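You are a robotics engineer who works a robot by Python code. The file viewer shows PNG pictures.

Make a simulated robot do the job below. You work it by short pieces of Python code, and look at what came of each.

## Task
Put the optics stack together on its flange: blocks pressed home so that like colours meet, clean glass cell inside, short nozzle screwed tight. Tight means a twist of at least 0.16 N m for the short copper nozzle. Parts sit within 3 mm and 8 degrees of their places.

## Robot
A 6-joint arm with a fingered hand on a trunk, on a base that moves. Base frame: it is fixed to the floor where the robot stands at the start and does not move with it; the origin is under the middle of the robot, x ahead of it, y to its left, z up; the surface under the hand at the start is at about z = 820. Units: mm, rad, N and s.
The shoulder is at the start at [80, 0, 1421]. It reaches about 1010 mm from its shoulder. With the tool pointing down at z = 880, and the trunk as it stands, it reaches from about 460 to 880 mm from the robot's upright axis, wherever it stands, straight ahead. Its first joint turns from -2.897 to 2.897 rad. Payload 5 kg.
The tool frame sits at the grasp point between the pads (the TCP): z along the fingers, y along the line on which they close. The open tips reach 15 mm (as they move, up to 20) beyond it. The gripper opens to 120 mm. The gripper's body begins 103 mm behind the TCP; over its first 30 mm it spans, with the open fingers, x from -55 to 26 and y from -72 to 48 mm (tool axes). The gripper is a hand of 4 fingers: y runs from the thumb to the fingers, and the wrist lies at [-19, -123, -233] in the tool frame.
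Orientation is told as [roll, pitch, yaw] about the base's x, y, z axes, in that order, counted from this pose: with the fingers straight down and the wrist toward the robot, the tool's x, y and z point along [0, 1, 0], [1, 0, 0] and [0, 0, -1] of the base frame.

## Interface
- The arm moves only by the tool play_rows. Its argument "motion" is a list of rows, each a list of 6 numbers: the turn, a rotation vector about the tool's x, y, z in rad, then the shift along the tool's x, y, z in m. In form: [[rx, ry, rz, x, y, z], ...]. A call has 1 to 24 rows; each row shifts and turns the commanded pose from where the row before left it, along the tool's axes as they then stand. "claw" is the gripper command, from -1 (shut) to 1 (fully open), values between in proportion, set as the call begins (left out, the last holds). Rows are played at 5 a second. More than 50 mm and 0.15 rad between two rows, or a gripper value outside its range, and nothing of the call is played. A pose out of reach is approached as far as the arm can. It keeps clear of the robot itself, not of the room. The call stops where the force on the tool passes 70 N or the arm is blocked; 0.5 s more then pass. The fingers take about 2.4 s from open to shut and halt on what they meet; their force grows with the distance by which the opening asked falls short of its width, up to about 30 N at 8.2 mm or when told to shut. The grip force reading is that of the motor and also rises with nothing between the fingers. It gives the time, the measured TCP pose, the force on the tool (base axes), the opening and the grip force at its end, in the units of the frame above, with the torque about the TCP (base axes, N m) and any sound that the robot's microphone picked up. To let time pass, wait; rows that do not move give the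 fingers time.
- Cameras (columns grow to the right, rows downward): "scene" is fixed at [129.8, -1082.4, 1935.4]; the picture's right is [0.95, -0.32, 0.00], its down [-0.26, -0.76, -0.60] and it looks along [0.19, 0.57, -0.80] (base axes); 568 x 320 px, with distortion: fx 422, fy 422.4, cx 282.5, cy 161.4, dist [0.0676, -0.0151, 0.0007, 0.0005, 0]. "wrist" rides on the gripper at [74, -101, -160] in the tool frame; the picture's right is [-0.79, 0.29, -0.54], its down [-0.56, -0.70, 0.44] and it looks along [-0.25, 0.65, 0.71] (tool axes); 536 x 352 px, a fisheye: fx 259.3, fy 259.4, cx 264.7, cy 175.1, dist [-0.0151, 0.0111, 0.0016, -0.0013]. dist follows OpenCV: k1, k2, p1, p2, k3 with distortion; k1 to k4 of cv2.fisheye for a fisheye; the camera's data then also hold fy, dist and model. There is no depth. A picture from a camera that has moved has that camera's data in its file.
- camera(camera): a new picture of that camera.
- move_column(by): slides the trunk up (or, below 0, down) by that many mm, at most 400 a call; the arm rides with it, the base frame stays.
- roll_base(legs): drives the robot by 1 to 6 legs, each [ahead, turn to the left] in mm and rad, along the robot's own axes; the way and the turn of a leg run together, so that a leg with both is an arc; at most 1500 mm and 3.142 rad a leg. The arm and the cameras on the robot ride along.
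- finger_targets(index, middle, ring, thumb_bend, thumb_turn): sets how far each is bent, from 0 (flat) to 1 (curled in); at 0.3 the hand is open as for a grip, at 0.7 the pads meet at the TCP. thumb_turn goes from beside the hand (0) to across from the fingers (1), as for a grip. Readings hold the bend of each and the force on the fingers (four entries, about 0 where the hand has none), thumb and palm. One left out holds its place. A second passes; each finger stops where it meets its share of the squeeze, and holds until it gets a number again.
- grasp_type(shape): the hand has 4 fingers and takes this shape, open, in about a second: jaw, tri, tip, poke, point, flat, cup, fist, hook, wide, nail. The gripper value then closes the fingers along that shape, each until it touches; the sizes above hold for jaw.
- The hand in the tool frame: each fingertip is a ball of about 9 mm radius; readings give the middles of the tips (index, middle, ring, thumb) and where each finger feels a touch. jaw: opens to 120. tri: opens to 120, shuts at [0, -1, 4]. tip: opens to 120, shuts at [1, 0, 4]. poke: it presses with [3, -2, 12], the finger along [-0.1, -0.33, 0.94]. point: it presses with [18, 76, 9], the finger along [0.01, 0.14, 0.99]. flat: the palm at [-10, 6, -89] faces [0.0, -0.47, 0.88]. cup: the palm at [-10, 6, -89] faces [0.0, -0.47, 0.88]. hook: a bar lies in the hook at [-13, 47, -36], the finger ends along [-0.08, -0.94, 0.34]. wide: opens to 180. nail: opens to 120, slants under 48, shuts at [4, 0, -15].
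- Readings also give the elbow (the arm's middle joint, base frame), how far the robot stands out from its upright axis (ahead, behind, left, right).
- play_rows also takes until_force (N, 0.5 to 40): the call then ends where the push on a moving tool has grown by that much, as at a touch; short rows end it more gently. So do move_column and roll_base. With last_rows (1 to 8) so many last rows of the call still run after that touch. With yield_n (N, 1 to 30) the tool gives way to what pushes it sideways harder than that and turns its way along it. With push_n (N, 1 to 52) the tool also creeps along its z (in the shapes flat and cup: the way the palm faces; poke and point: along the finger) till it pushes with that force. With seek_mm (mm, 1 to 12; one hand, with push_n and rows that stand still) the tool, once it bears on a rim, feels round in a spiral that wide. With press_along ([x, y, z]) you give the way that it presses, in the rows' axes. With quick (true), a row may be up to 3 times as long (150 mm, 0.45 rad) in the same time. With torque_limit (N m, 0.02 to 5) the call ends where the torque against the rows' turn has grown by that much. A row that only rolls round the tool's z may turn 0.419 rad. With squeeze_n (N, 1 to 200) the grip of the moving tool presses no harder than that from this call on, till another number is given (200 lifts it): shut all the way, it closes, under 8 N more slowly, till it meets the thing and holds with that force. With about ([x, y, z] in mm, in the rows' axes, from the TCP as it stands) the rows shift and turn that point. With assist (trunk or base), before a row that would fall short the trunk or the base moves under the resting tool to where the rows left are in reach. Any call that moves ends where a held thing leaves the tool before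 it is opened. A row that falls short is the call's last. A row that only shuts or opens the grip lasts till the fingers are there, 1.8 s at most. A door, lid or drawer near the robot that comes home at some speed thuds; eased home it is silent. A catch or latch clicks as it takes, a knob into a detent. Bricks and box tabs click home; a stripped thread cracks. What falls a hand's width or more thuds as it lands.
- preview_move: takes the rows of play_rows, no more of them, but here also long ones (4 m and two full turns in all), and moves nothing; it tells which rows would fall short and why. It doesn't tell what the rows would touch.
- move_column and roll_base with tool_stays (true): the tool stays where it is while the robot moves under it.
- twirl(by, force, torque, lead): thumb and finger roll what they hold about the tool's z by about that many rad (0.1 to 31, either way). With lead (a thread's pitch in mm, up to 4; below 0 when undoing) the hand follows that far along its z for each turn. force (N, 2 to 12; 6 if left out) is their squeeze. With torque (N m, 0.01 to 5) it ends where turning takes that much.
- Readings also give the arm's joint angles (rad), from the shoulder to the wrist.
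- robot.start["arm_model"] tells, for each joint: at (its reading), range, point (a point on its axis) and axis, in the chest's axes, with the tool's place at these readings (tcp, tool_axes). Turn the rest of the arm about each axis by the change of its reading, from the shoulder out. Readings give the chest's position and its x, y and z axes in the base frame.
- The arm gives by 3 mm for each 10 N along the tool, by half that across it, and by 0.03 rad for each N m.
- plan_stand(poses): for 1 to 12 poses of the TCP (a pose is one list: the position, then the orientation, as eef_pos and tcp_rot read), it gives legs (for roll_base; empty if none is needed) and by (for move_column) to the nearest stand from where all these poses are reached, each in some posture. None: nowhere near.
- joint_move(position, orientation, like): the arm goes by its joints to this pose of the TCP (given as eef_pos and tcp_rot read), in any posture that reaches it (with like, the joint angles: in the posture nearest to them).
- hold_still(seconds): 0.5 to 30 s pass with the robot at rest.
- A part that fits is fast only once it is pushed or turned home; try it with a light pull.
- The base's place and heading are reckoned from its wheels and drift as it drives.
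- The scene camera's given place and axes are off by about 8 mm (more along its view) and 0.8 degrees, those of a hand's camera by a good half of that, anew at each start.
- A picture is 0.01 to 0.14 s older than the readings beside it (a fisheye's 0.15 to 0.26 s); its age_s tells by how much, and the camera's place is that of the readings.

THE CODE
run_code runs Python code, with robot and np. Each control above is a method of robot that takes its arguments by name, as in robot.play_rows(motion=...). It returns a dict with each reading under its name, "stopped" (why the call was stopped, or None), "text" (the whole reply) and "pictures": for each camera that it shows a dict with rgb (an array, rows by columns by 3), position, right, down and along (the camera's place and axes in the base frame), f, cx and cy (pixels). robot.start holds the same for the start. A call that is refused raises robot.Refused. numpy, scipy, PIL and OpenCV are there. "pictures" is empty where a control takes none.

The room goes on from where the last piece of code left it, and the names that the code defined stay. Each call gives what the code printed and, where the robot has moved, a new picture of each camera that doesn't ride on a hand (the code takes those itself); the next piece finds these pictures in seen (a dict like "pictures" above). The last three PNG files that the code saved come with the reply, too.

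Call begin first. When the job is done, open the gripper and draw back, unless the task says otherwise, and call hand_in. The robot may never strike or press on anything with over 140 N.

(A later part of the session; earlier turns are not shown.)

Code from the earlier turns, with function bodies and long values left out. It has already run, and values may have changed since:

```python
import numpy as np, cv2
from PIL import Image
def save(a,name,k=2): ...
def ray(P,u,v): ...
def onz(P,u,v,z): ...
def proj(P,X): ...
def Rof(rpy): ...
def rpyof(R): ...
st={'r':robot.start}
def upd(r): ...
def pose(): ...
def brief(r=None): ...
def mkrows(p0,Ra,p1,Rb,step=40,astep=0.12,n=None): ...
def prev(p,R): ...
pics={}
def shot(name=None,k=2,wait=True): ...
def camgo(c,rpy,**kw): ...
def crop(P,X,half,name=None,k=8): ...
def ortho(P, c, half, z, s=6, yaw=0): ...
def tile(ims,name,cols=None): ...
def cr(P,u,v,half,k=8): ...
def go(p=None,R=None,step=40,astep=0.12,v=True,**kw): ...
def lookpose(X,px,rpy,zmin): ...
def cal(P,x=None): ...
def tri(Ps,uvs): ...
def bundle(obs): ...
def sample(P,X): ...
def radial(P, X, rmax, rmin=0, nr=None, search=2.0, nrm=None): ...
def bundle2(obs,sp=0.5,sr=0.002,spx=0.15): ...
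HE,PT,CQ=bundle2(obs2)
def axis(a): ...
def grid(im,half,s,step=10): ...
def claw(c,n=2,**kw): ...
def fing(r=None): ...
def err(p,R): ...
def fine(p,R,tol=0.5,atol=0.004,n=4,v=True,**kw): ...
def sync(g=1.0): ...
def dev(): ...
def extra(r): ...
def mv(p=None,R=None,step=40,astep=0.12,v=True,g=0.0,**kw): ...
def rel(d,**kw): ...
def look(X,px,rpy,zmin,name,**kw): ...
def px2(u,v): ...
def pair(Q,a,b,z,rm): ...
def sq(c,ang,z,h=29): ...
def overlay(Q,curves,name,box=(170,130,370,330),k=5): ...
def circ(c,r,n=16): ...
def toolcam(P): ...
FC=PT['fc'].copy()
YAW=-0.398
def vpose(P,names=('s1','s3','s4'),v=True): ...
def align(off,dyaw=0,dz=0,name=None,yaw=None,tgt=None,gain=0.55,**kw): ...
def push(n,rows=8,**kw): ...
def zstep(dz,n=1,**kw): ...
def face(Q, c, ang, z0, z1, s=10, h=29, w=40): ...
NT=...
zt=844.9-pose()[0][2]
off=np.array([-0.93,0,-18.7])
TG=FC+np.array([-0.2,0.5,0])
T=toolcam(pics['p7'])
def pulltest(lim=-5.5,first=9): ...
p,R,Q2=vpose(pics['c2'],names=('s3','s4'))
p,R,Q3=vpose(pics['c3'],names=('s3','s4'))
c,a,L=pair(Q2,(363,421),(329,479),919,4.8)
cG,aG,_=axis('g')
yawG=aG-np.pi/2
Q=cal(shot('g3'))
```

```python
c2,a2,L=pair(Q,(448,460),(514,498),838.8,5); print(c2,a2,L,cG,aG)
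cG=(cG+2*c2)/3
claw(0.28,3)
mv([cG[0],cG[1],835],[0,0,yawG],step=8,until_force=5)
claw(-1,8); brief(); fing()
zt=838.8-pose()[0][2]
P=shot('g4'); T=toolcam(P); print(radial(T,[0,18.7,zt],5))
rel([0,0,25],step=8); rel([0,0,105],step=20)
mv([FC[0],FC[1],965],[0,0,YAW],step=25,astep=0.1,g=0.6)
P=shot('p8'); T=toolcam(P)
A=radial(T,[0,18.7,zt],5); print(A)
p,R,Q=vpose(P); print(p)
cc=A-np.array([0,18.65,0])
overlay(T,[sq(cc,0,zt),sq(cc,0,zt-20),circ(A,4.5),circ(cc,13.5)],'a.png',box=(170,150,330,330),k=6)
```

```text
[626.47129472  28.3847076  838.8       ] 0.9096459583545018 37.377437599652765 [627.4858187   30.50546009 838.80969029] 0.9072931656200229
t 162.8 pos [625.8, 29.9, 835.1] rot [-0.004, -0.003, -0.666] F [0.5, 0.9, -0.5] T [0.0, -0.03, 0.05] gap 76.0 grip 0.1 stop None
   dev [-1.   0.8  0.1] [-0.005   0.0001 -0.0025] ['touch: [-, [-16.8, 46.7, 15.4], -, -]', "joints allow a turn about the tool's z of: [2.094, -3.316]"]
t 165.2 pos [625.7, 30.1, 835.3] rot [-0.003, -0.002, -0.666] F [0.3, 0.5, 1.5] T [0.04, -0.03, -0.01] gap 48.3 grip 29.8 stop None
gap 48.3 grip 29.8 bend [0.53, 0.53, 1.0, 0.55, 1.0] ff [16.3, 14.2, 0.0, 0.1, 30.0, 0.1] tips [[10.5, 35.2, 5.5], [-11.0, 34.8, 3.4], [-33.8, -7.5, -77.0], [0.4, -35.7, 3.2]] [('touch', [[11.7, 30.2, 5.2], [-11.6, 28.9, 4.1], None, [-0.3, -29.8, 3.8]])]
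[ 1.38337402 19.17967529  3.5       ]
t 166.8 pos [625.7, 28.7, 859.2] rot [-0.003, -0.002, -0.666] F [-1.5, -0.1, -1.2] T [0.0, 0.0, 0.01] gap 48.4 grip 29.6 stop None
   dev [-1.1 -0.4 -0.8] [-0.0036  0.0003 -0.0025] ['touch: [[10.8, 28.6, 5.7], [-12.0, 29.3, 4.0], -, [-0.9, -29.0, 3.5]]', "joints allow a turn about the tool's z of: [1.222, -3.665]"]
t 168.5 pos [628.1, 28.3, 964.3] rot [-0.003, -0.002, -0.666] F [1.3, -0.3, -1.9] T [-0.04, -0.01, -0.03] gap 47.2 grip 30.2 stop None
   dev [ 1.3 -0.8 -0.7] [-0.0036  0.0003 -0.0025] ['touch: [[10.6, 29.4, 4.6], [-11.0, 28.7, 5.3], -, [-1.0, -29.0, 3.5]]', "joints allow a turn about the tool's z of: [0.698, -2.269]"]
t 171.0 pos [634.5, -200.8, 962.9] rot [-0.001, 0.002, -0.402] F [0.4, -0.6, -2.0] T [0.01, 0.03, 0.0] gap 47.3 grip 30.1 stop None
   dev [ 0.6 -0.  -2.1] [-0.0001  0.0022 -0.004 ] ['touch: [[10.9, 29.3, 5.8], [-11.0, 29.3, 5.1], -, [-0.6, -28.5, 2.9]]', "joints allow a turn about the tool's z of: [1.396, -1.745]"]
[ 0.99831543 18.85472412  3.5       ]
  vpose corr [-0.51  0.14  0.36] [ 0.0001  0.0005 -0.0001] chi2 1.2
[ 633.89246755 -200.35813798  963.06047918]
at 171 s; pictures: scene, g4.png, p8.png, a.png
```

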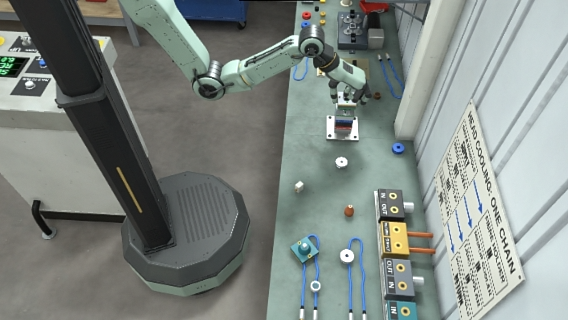

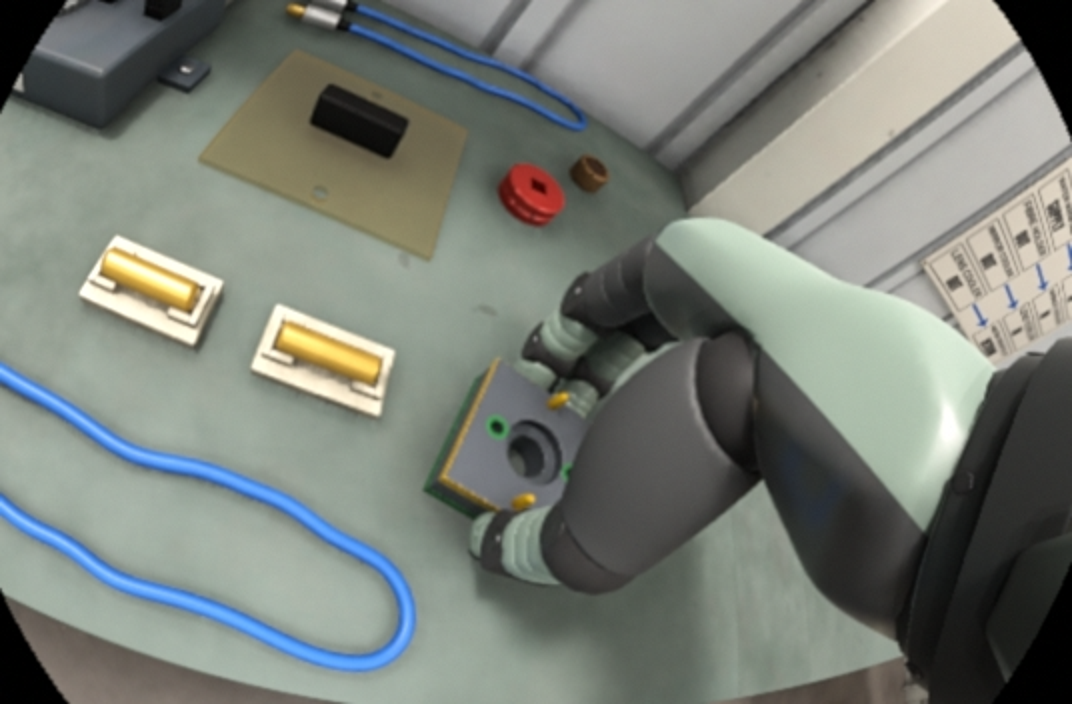

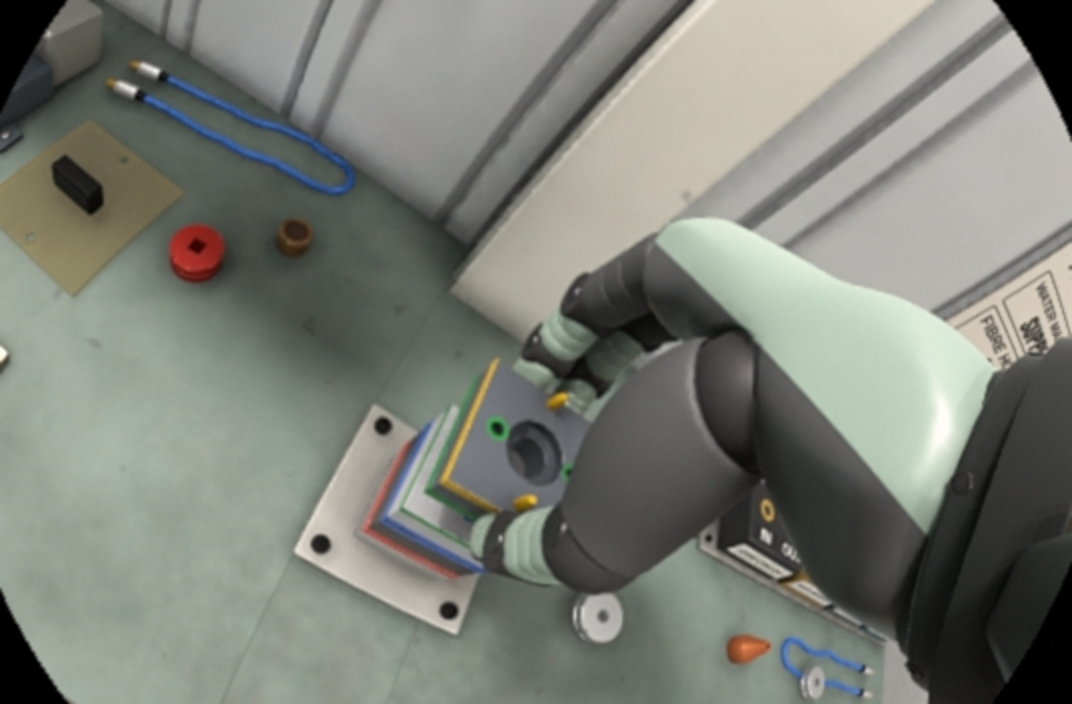

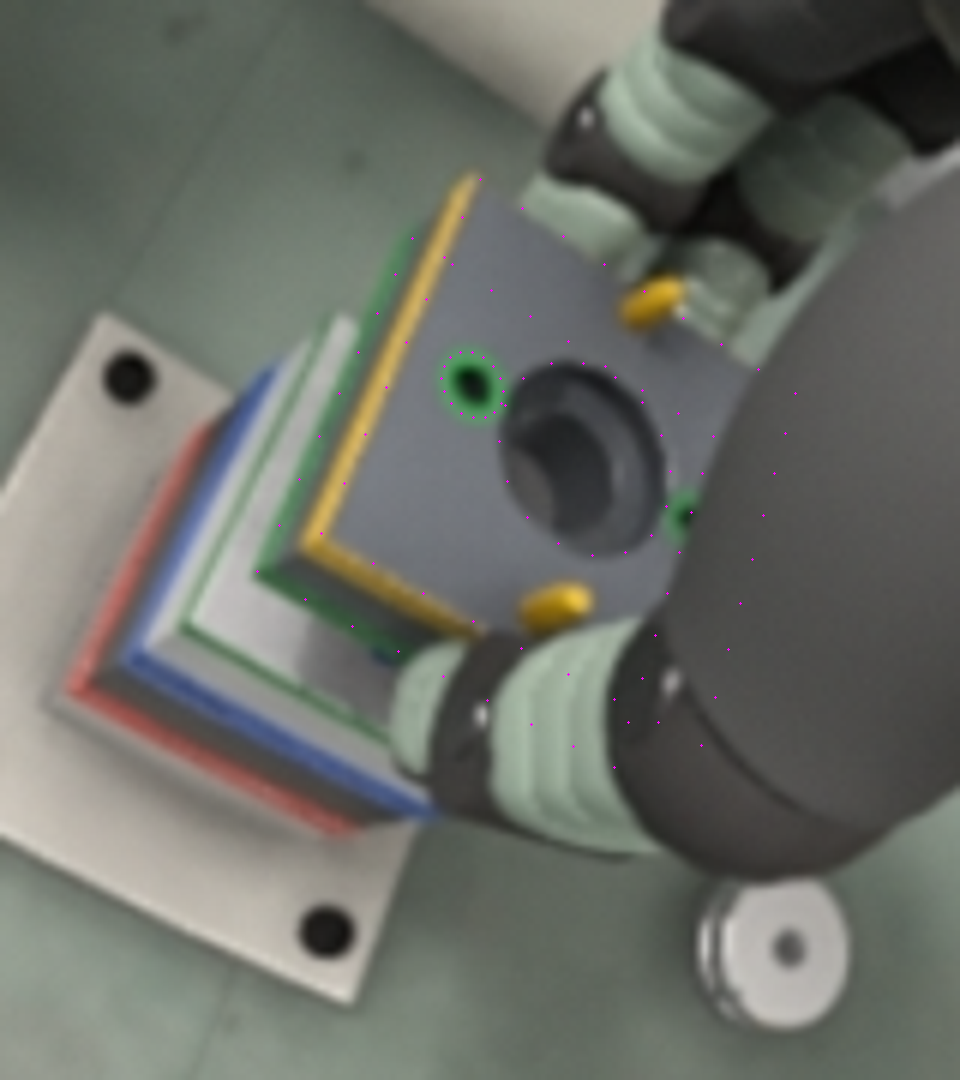

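```python
off=np.array([0.4,0.5,-16.0]); TG=FC+np.array([0.1,0.2,0])
align(off,tgt=TG,gain=0.6,dz=-10); align(off,tgt=TG,gain=0.4,dz=-5); align(off,tgt=TG,gain=0.3,dz=-1.5); align(off,tgt=TG,gain=0)
rel([0,0,-14],step=1.5,until_force=6)
Q=align(off,tgt=TG,gain=0,name='p9')
```

```text
vpose corr [-0.48  0.13  0.4 ] [ 0.0001  0.0005 -0.0004] chi2 1.5
  part at [ 634.4 -200.1  947. ] err [-0.43 -0.47] ang [ 0.0022 -0.0003  0.0064] F [0.09, -0.32, -1.84]
  vpose corr [ 0.02 -0.23 -0.31] [-0.0001  0.     -0.0009] chi2 1.2
  part at [ 634.7 -199.6  937. ] err [-0.71 -0.96] ang [-0.0003 -0.001  -0.0011] F [-0.2, 0.26, -1.47]
  vpose corr [0.69 0.87 0.19] [ 0.0006 -0.0004 -0.0004] chi2 2.8
  part at [ 636.1 -197.8  933.3] err [-2.19 -2.76] ang [-0.001  -0.0006 -0.0016] F [-0.41, -0.01, -1.66]
  vpose corr [-0.04 -0.11 -0.04] [-0.0001  0.     -0.0005] chi2 0.3
  part at [ 633.9 -201.6  931.5] err [0.04 1.02] ang [-0.0003 -0.001  -0.0015] F [0.24, 0.18, -1.52]
t 178.0 pos [633.4, -201.0, 938.2] rot [-0.002, -0.002, -0.393] F [0.8, 0.9, -1.9] T [-0.05, -0.06, 0.01] gap 47.2 grip 29.8 stop stopped in row 10: the force on the tool changed by as much as was asked; the commanded pose now lies on the row's line, as far along as the tool got
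   dev [0.  0.9 4.7] [-0.0029 -0.002   0.0035] ['touch: [[10.6, 28.6, 4.5], [-10.8, 28.9, 5.3], -, [0.0, -29.3, 3.6]]', "joints allow a turn about the tool's z of: [1.571, -2.094]", 'heard: snap', "stopped in row 10: the force on the tool changed by as much as was asked; the commanded pose now lies on the row's line, as far along as the tool got"]
  vpose corr [-0.54  0.96 -0.07] [ 0.0005  0.0007 -0.    ] chi2 2.8
  part at [ 633.3 -199.9  922. ] err [ 0.62 -0.7 ] ang [ 0.0021  0.0004 -0.005 ] F [1.18, 1.12, -0.48]
at 178 s; pictures: scene, p9.png
```

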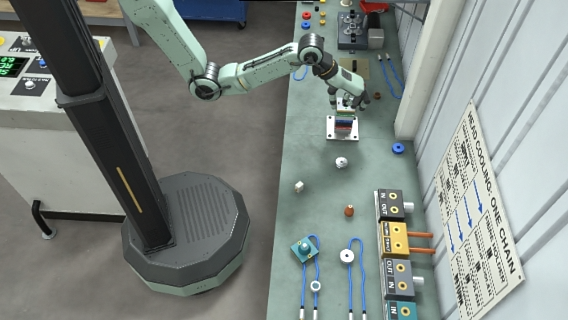

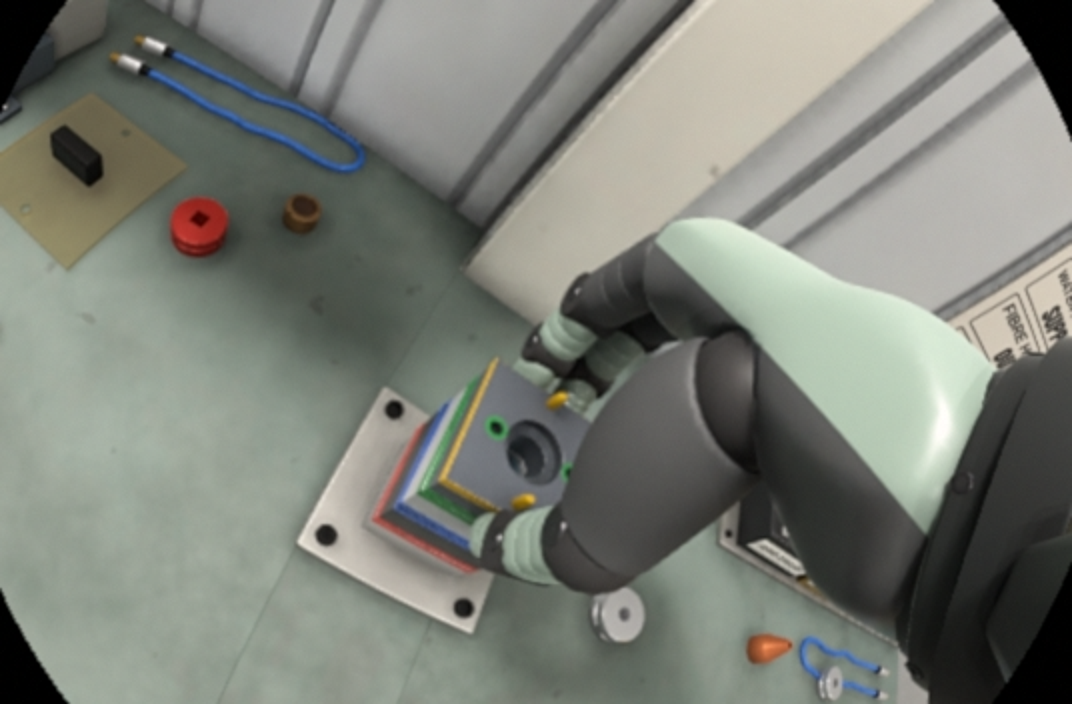

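```python
push(12,6); push(20,6)
pulltest(first=7)
claw(0.45,6); sync(); brief()
rel([0,0,50],step=15,g=0.5)
look([FC[0],FC[1],930],(170,240),[0,0.1,-0.4],965,'c4')
look([FC[0],FC[1],900],(240,150),[0,-0.3,-0.4],910,'c5')
p,R,Q2=vpose(pics['c4'],names=('s3','s4'))
p,R,Q3=vpose(pics['c5'],names=('s3','s4'))
Image.fromarray(face(Q3,FC,YAW+np.pi,840,950,s=8)).save('a.png')
```

```text
t 179.8 pos [632.8, -200.7, 937.0] rot [-0.002, -0.006, -0.394] F [1.3, -0.1, 10.4] T [0.06, 0.02, -0.01] gap 47.0 grip 30.1 stop None
   ['mean force: [1.18, 1.18, 8.19]', 'touch: [[10.8, 29.2, 5.1], [-11.1, 29.1, 4.4], -, [0.5, -29.0, 2.7]]']
t 181.2 pos [633.0, -200.7, 936.5] rot [0.001, -0.006, -0.396] F [-0.4, 1.5, 17.6] T [0.02, 0.04, -0.03] gap 47.7 grip 30.1 stop None
   ['mean force: [-0.15, 1.59, 16.27]', 'touch: [[11.0, 28.9, 4.8], [-11.1, 28.6, 4.8], -, [0.9, -28.6, 2.8]]']
z [633.1, -200.8, 936.9] F [3.15, 0.08, 6.73] None []
z [633.2, -200.9, 937.0] F [2.45, 0.86, 4.89] None []
z [633.1, -201.0, 937.2] F [2.61, 1.84, 1.53] None []
z [633.1, -201.0, 937.5] F [2.66, 1.87, -1.53] None []
z [634.2, -201.6, 936.8] F [3.78, 1.7, -3.83] None []
z [634.2, -201.6, 936.7] F [3.48, 1.97, -3.89] None []
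z [634.4, -201.7, 937.0] F [2.21, 2.35, -6.92] None []
z [634.3, -201.6, 936.7] F [3.4, 1.27, -2.21] None []
t 190.2 pos [631.8, -200.8, 937.7] rot [-0.002, 0.0, -0.395] F [-0.5, 0.6, 0.5] T [0.02, 0.01, 0.0] gap 87.4 grip 0.1 stop None
t 191.4 pos [632.0, -201.4, 990.4] rot [-0.002, 0.0, -0.395] F [0.4, -1.5, 0.7] T [0.0, 0.03, -0.03] gap 87.4 grip 0.0 stop None
   dev [ 0.2 -0.6  2.7] [ 0.  0. -0.] ["joints allow a turn about the tool's z of: [1.396, -1.571]"]
t 192.9 pos [644.2, -265.8, 972.4] rot [0.006, 0.101, -0.401] F [0.7, 0.0, -1.0] T [0.02, 0.02, -0.01] gap 87.4 grip 0.1 stop None
   dev [-0.4  0.1 -3. ] [ 0.0059 -0.0014 -0.0016] ["joints allow a turn about the tool's z of: [1.571, -1.745]"]
t 195.5 pos [499.6, -185.3, 931.8] rot [0.004, -0.301, -0.402] F [-0.6, 0.0, -0.1] T [0.01, 0.0, 0.01] gap 87.4 grip 0.1 stop None
   dev [ 0.6 -2.4  3. ] [ 0.0031 -0.0024 -0.0008] ["joints allow a turn about the tool's z of: [1.745, -1.745]"]
  vpose corr [1.12 0.16 0.21] [ 0.0003 -0.0009 -0.0008] chi2 2.7
  vpose corr [-0.8   1.29 -1.13] [0.0013 0.001  0.0002] chi2 7.4
at 196 s; pictures: scene, c4.png, c5.png, a.png
```

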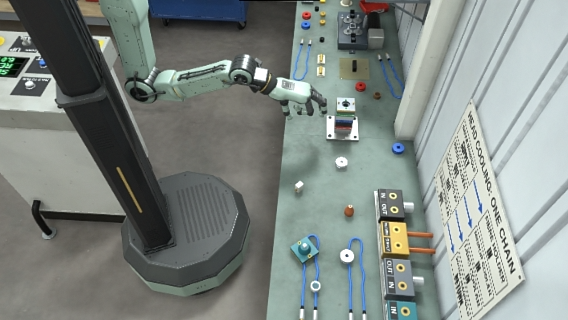

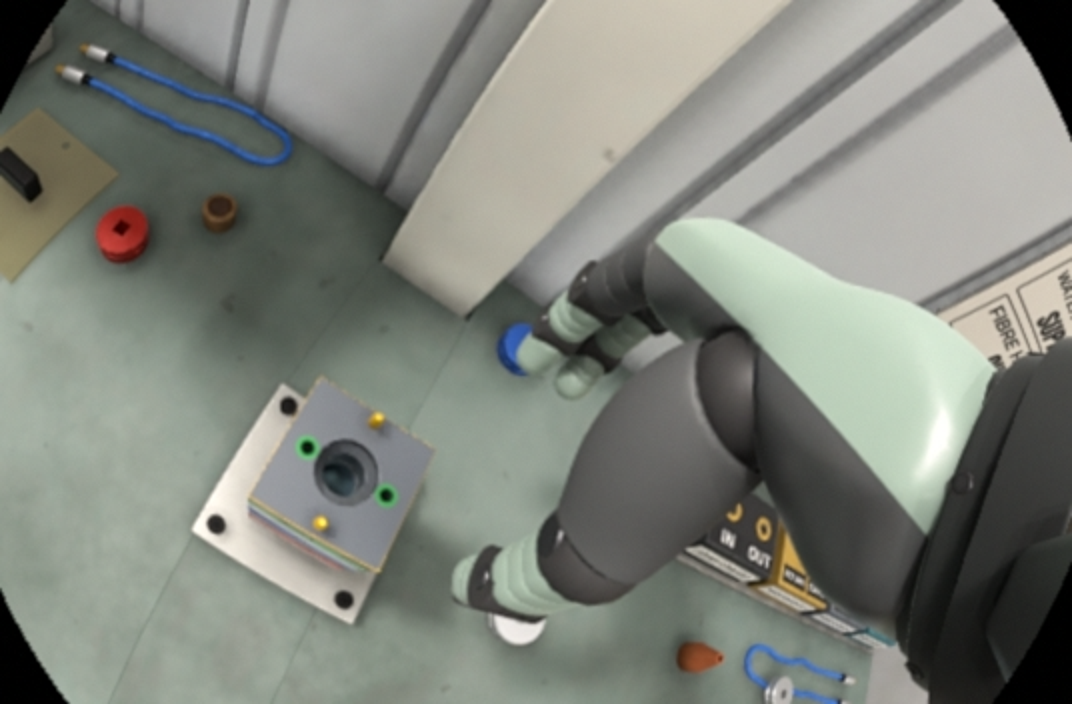

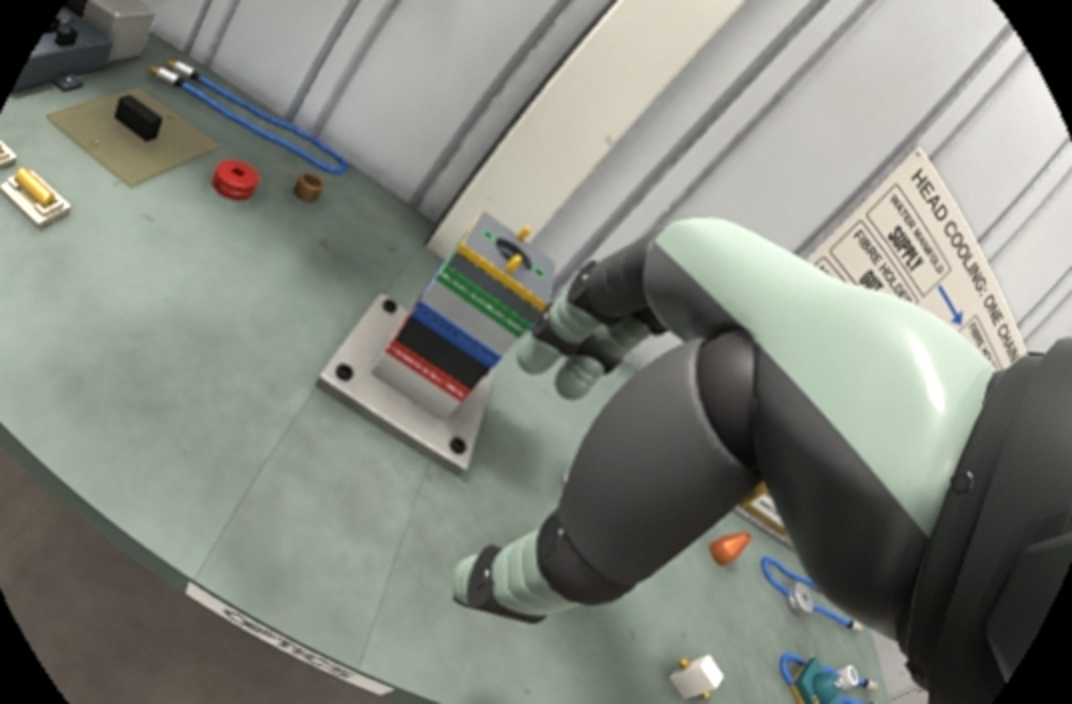

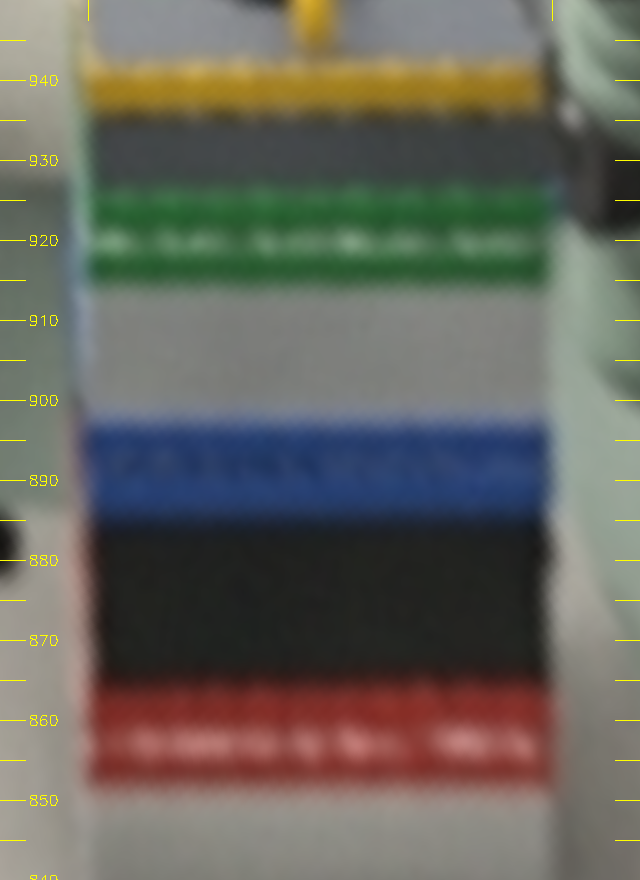

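```python
c,a,L=pair(Q2,(307,447),(386,495),941,5); print('grey top',c,a,L); GT=c.copy()
Image.fromarray(grid(ortho(Q2,c,35,941,10,YAW),35,10,5)).save('b.png')
CE=tri([CQ['v3'],CQ['t1'],CQ['t3'],CQ['v2']],[px2(487,486),px2(480,483),px2(427,411),px2(700,672)]); print('cell top',CE)
mv([500,-330,960],[0,0,-0.6],g=0.5)
mv([400,-560,960],[0,0,-0.9],g=0.5)
r=upd(robot.move_column(by=-100,tool_stays=True)); brief(); print(r['joint angles'],r['elbow'],r['chest position']); sync()
p,R=lookpose(CE,(190,230),[0,0.0,-0.9],890); print(p); prev(p,R)
```

```text
grey top [ 633.9413145  -200.76223086  941.        ] 1.1764134782802078 37.241058268451894
cell top [ 339.34989172 -699.2713544   833.91408136]
t 197.8 pos [499.3, -333.6, 961.0] rot [0.004, 0.003, -0.599] F [0.1, 0.0, -0.4] T [0.05, -0.01, 0.03] gap 87.4 grip 0.0 stop None
   dev [-0.7 -3.6  1. ] [0.005  0.0002 0.001 ] ["joints allow a turn about the tool's z of: [1.396, -1.396]"]
t 200.4 pos [399.9, -560.5, 957.9] rot [0.0, 0.0, -0.897] F [0.7, -0.2, 0.2] T [0.01, 0.02, -0.02] gap 87.4 grip 0.0 stop None
   dev [-0.1 -0.5 -2.1] [0.    0.    0.003] ["joints allow a turn about the tool's z of: [2.269, -1.745]"]
t 202.5 pos [400.2, -561.0, 959.1] rot [0.0, 0.0, -0.897] F [0.0, 1.1, -0.1] T [0.02, 0.0, -0.01] gap 87.4 grip 0.0 stop None
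[1.124, 0.559, 0.0, 1.735, 0.136, -1.66, -0.171] [187.0, -223.1, 991.7] [0.7, -0.3, 1319.9]
[ 310.3116401  -731.84145282  895.3       ]
every row is in reach
fingertips at the last pose, as now bent (base frame): [[350.0, -766.0, 889.0], [333.0, -779.0, 889.0], [278.0, -745.0, 960.0], [276.0, -689.0, 891.0]]
at 203 s; pictures: scene, b.png
```

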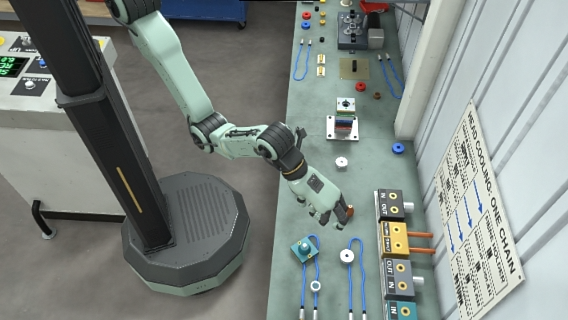

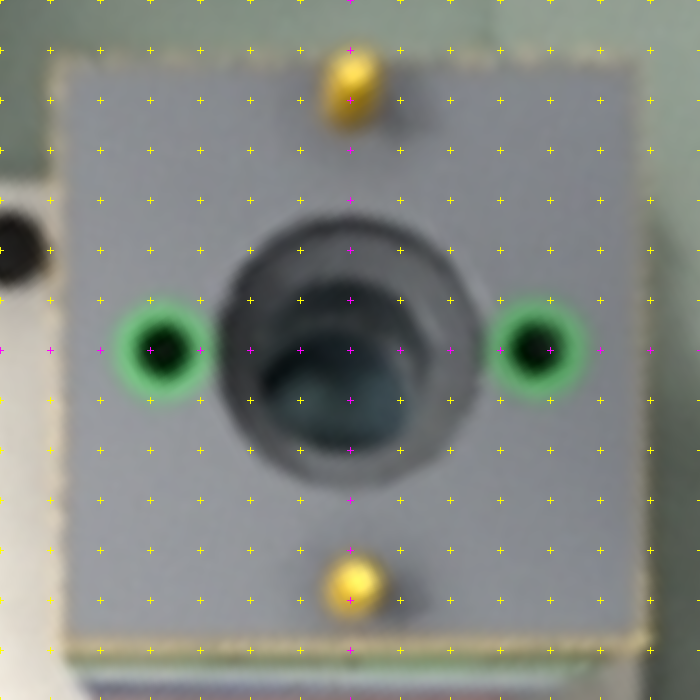

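```python
look(CE,(190,230),[0,0.0,-0.9],890,'e1',g=0.5)
look([345,-650,830],(230,170),[0,-0.25,-0.9],885,'e2',g=0.5)
print(st['r']['elbow'])
look([345,-650,830],(170,200),[0,0,-1.6],890,'e3',g=0.5)
```

```text
t 204.3 pos [308.4, -731.0, 893.4] rot [-0.001, 0.004, -0.904] F [-0.5, 0.4, 1.3] T [-0.02, 0.0, 0.01] gap 87.4 grip 0.1 stop None
   dev [-1.9  0.8 -1.9] [ 0.0025  0.0033 -0.004 ] ["joints allow a turn about the tool's z of: [1.571, -0.524]"]
t 206.3 pos [240.3, -563.2, 901.7] rot [-0.001, -0.254, -0.904] F [0.4, -0.2, 0.6] T [-0.03, 0.01, 0.01] gap 87.4 grip 0.1 stop None
   dev [0.5 0.8 0.5] [-0.0037 -0.0017 -0.0042] ["joints allow a turn about the tool's z of: [1.92, -1.396]"]
[90.4, -136.8, 936.2]
t 208.7 pos [273.1, -639.1, 894.2] rot [-0.002, 0.008, -1.602] F [0.2, 0.4, 0.7] T [0.04, 0.01, -0.03] gap 87.4 grip 0.1 stop None
   dev [ 1.  -0.4 -1.1] [ 0.0081  0.0018 -0.002 ] ["joints allow a turn about the tool's z of: [1.745, -2.094]"]
at 209 s; pictures: scene, e1.png, e2.png, e3.png
```

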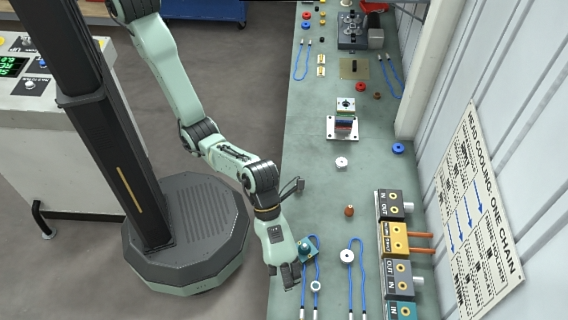

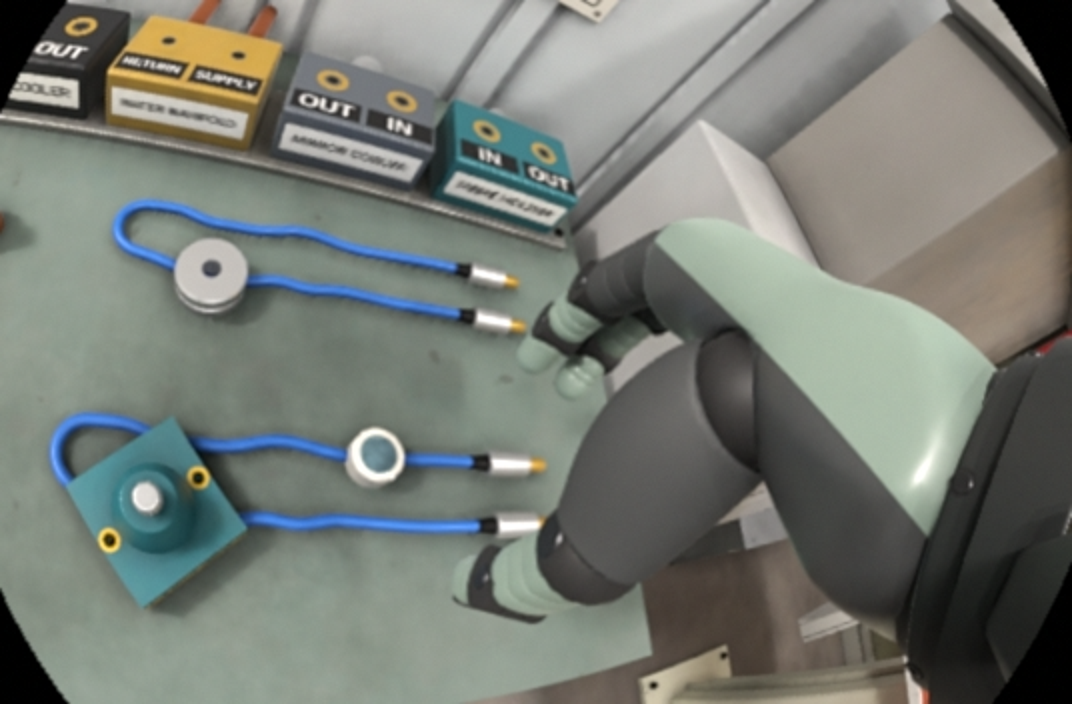

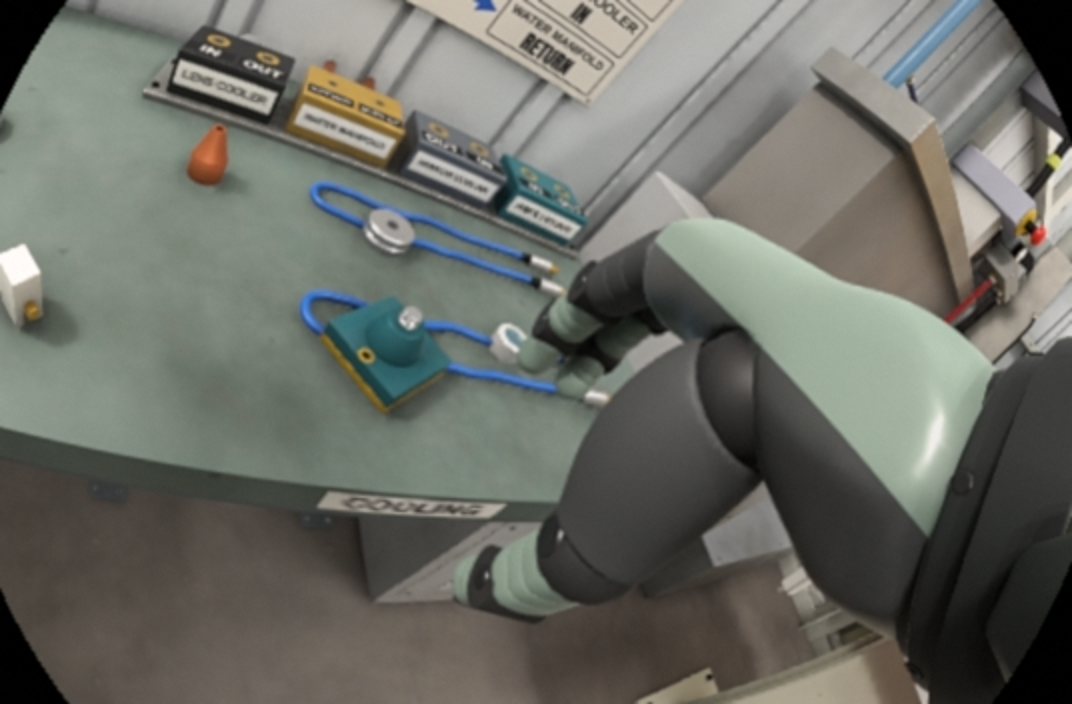

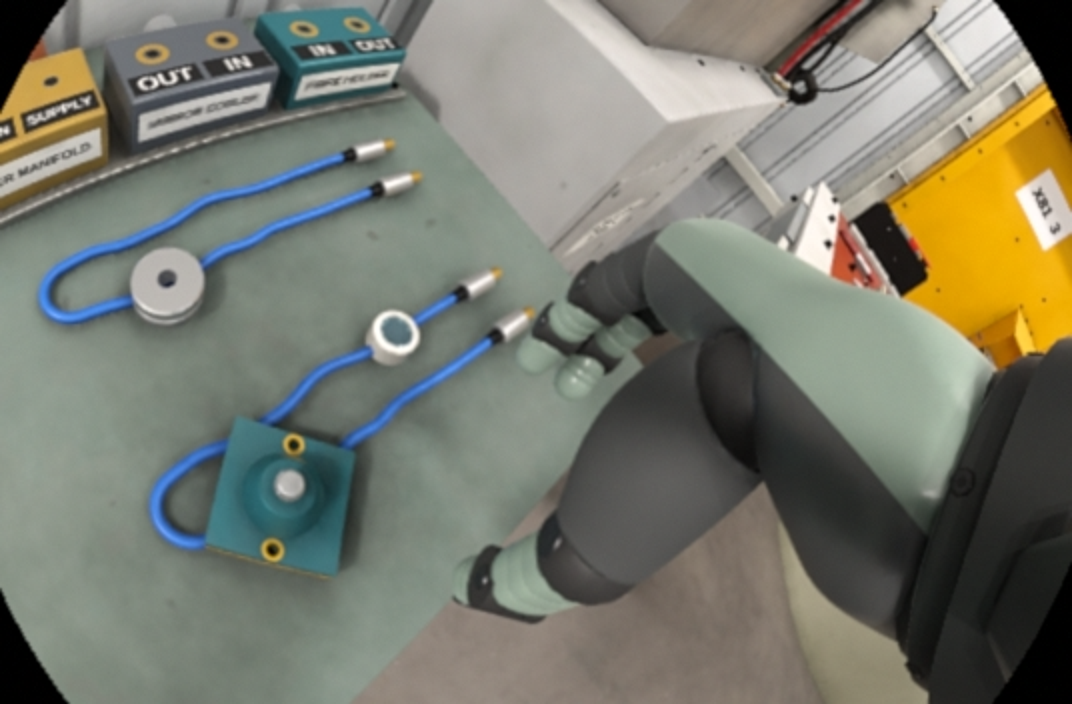

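```python
E1,E2,E3=[cal(pics[k]) for k in('e1','e2','e3')]
views=[(E1,(379,454)),(E3,(396,330)),(CQ['v3'],(487,486)),(CQ['t1'],(480,483)),(CQ['t3'],(427,411))]
z=834
for it in range(2):
    uv=[proj(Qq,radial(Qq,onz(Qq,*px2(*p),z),11,search=1))[0] for Qq,p in views]
    CE=tri([v[0] for v in views],uv); z=CE[2]
print('cell',CE,[ (onz(v[0],*u,z)-CE).round(1) for v,u in zip(views,uv)])
ST=tri([E1,E2,E3,CQ['t1'],CQ['t3']],[px2(146,497),px2(411,316),px2(289,484),px2(296,508),px2(239,359)]); print('stud top',ST)
for Qq,a,b in((E1,(109,540),(198,477)),(E3,(272,549),(294,444))): print(pair(Qq,a,b,831.2,5))
cT,aT,_=axis('y'); print(cT,aT)
def side(Q,c,z0,z1,s=10,w=25):
    d=np.array(Q['position'])-np.array(c); return face(Q,c,np.arctan2(d[1],d[0]),z0,z1,s=s,h=0,w=w)
tile([grid(ortho(E1,CE,25,CE[2],10),25,10,5),side(E3,CE,800,850),side(E2,NT,810,860)],'a.png')
tile([side(E2,cT,800,880,8,45),face(E2,cT,aT+np.pi/2,800,880,s=8,w=45)],'b.png')
```

```text
cell [ 339.45451594 -699.29975599  833.21739491] [array([0.5, 0.3, 0. ]), array([-0.2, -0.6,  0. ]), array([ 0.3, -0.6,  0. ]), array([0.1, 0.3, 0. ]), array([-0.8,  0.4,  0. ])]
stud top [ 347.47764362 -592.00017054  856.95850662]
(array([ 348.83113778, -591.43669954,  831.2       ]), np.float64(1.8521269062042194), np.float64(48.808230937018436))
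(array([ 347.53134282, -593.01981776,  831.2       ]), np.float64(1.8537714082341532), np.float64(48.919195657872336))
[ 347.42947171 -592.39775572  831.17241593] 1.8546951848577578
at 209 s; pictures: a.png, b.png
```

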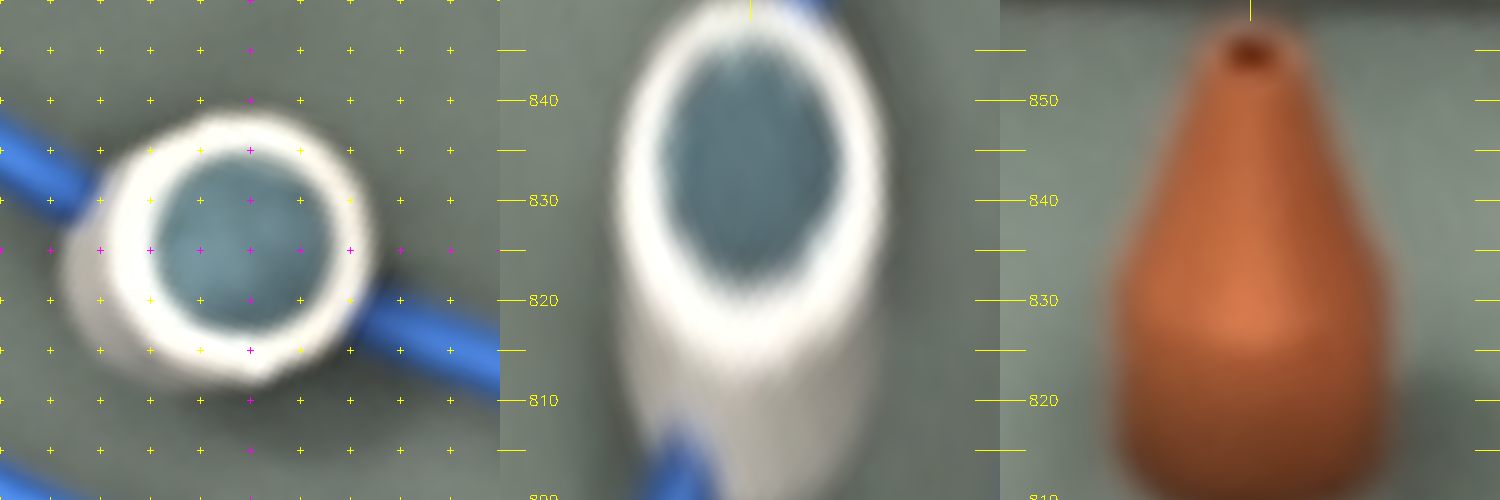

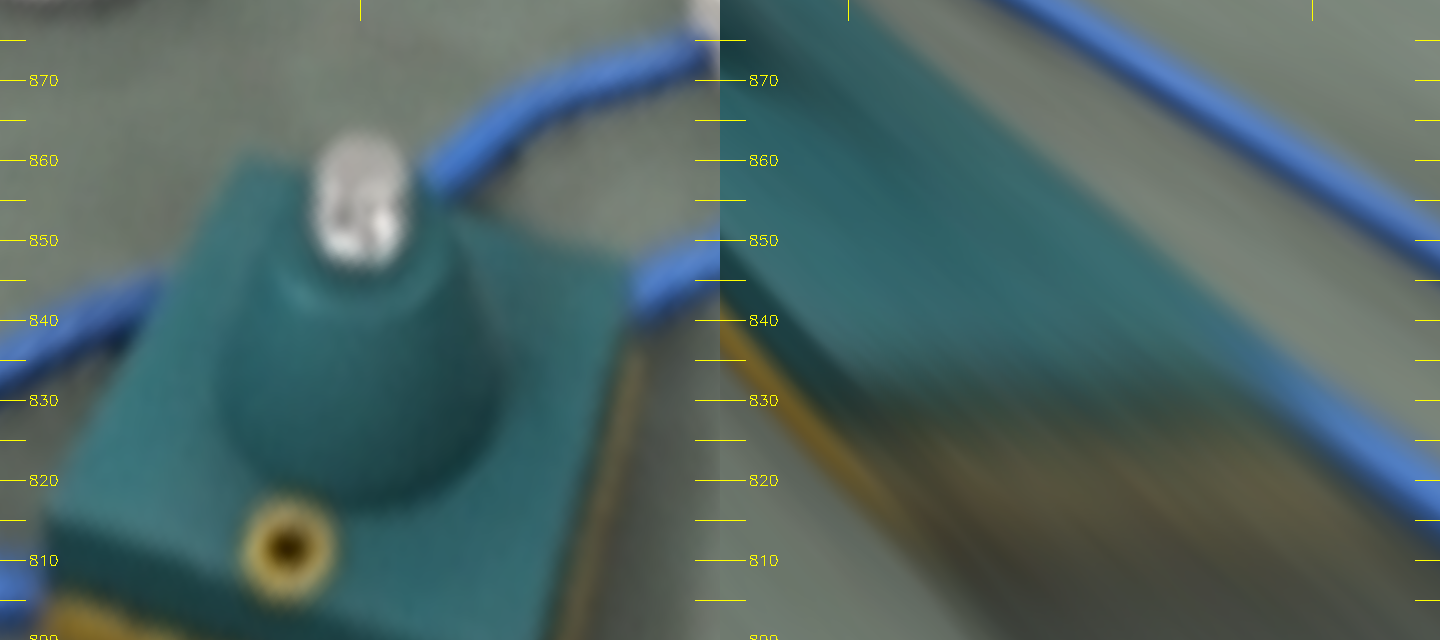

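```python
mv([CE[0],CE[1],885],[0,0,-1.5],g=0.5)
ims=[]
for sh in ('nail','tip'):
    upd(robot.grasp_type(shape=sh)); fing()
    for c in (-0.3,-0.57):
        claw(c,8); fing()
    P=shot('h_'+sh); ims.append(cr(P,270,230,80,5))
tile(ims,'a.png')
```

```text
t 210.3 pos [340.0, -699.5, 886.9] rot [0.001, -0.006, -1.502] F [0.5, 1.1, 0.9] T [0.01, -0.01, 0.0] gap 87.4 grip 0.0 stop None
   dev [ 0.5 -0.2  1.9] [-0.0059 -0.0014 -0.002 ] ["joints allow a turn about the tool's z of: [1.047, -1.396]"]
gap 114.5 grip 0.1 bend [0.3, 0.91, 0.95, 0.33, 0.97] ff [0.0, 0.0, 0.1, 0.0, 0.0, 0.0] tips [[-0.1, 68.1, 2.7], [-12.1, -4.3, -51.0], [-32.7, -8.9, -65.9], [0.0, -69.5, 1.7]] []
gap 41.6 grip 0.0 bend [0.67, 0.93, 0.95, 0.47, 1.0] ff [0.1, 0.0, 0.0, 0.0, 0.0, 0.1] tips [[3.0, 30.0, -14.4], [-12.3, -4.1, -56.2], [-34.0, -9.2, -65.2], [2.6, -31.3, -16.2]] []
gap 25.9 grip 0.1 bend [0.71, 0.93, 0.95, 0.48, 1.0] ff [0.0, 0.1, 0.0, 0.1, 0.1, 0.0] tips [[3.4, 22.1, -14.9], [-12.1, -4.3, -55.4], [-34.0, -9.2, -65.2], [3.5, -23.5, -17.9]] []
gap 115.4 grip 0.1 bend [0.31, 0.93, 0.95, 0.31, 0.98] ff [0.1, 0.0, 0.1, 0.1, 0.0, 0.0] tips [[0.7, 66.4, 4.2], [-12.1, -4.3, -55.4], [-34.0, -9.2, -65.2], [1.1, -67.6, 3.1]] []
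gap 42.0 grip 0.0 bend [0.55, 0.93, 0.95, 0.57, 1.0] ff [0.0, 0.0, 0.0, 0.0, 0.1, 0.1] tips [[-0.2, 29.5, 5.0], [-10.9, -3.6, -54.9], [-33.2, -9.2, -65.9], [-0.3, -31.3, 3.4]] []
gap 23.5 grip 0.1 bend [0.61, 0.93, 0.95, 0.62, 1.0] ff [0.0, 0.1, 0.0, 0.1, 0.0, 0.0] tips [[0.8, 21.3, 4.8], [-10.9, -3.6, -54.9], [-33.5, -8.8, -65.5], [0.5, -23.0, 4.5]] []
at 225 s; pictures: scene, h_nail.png, h_tip.png, a.png
```

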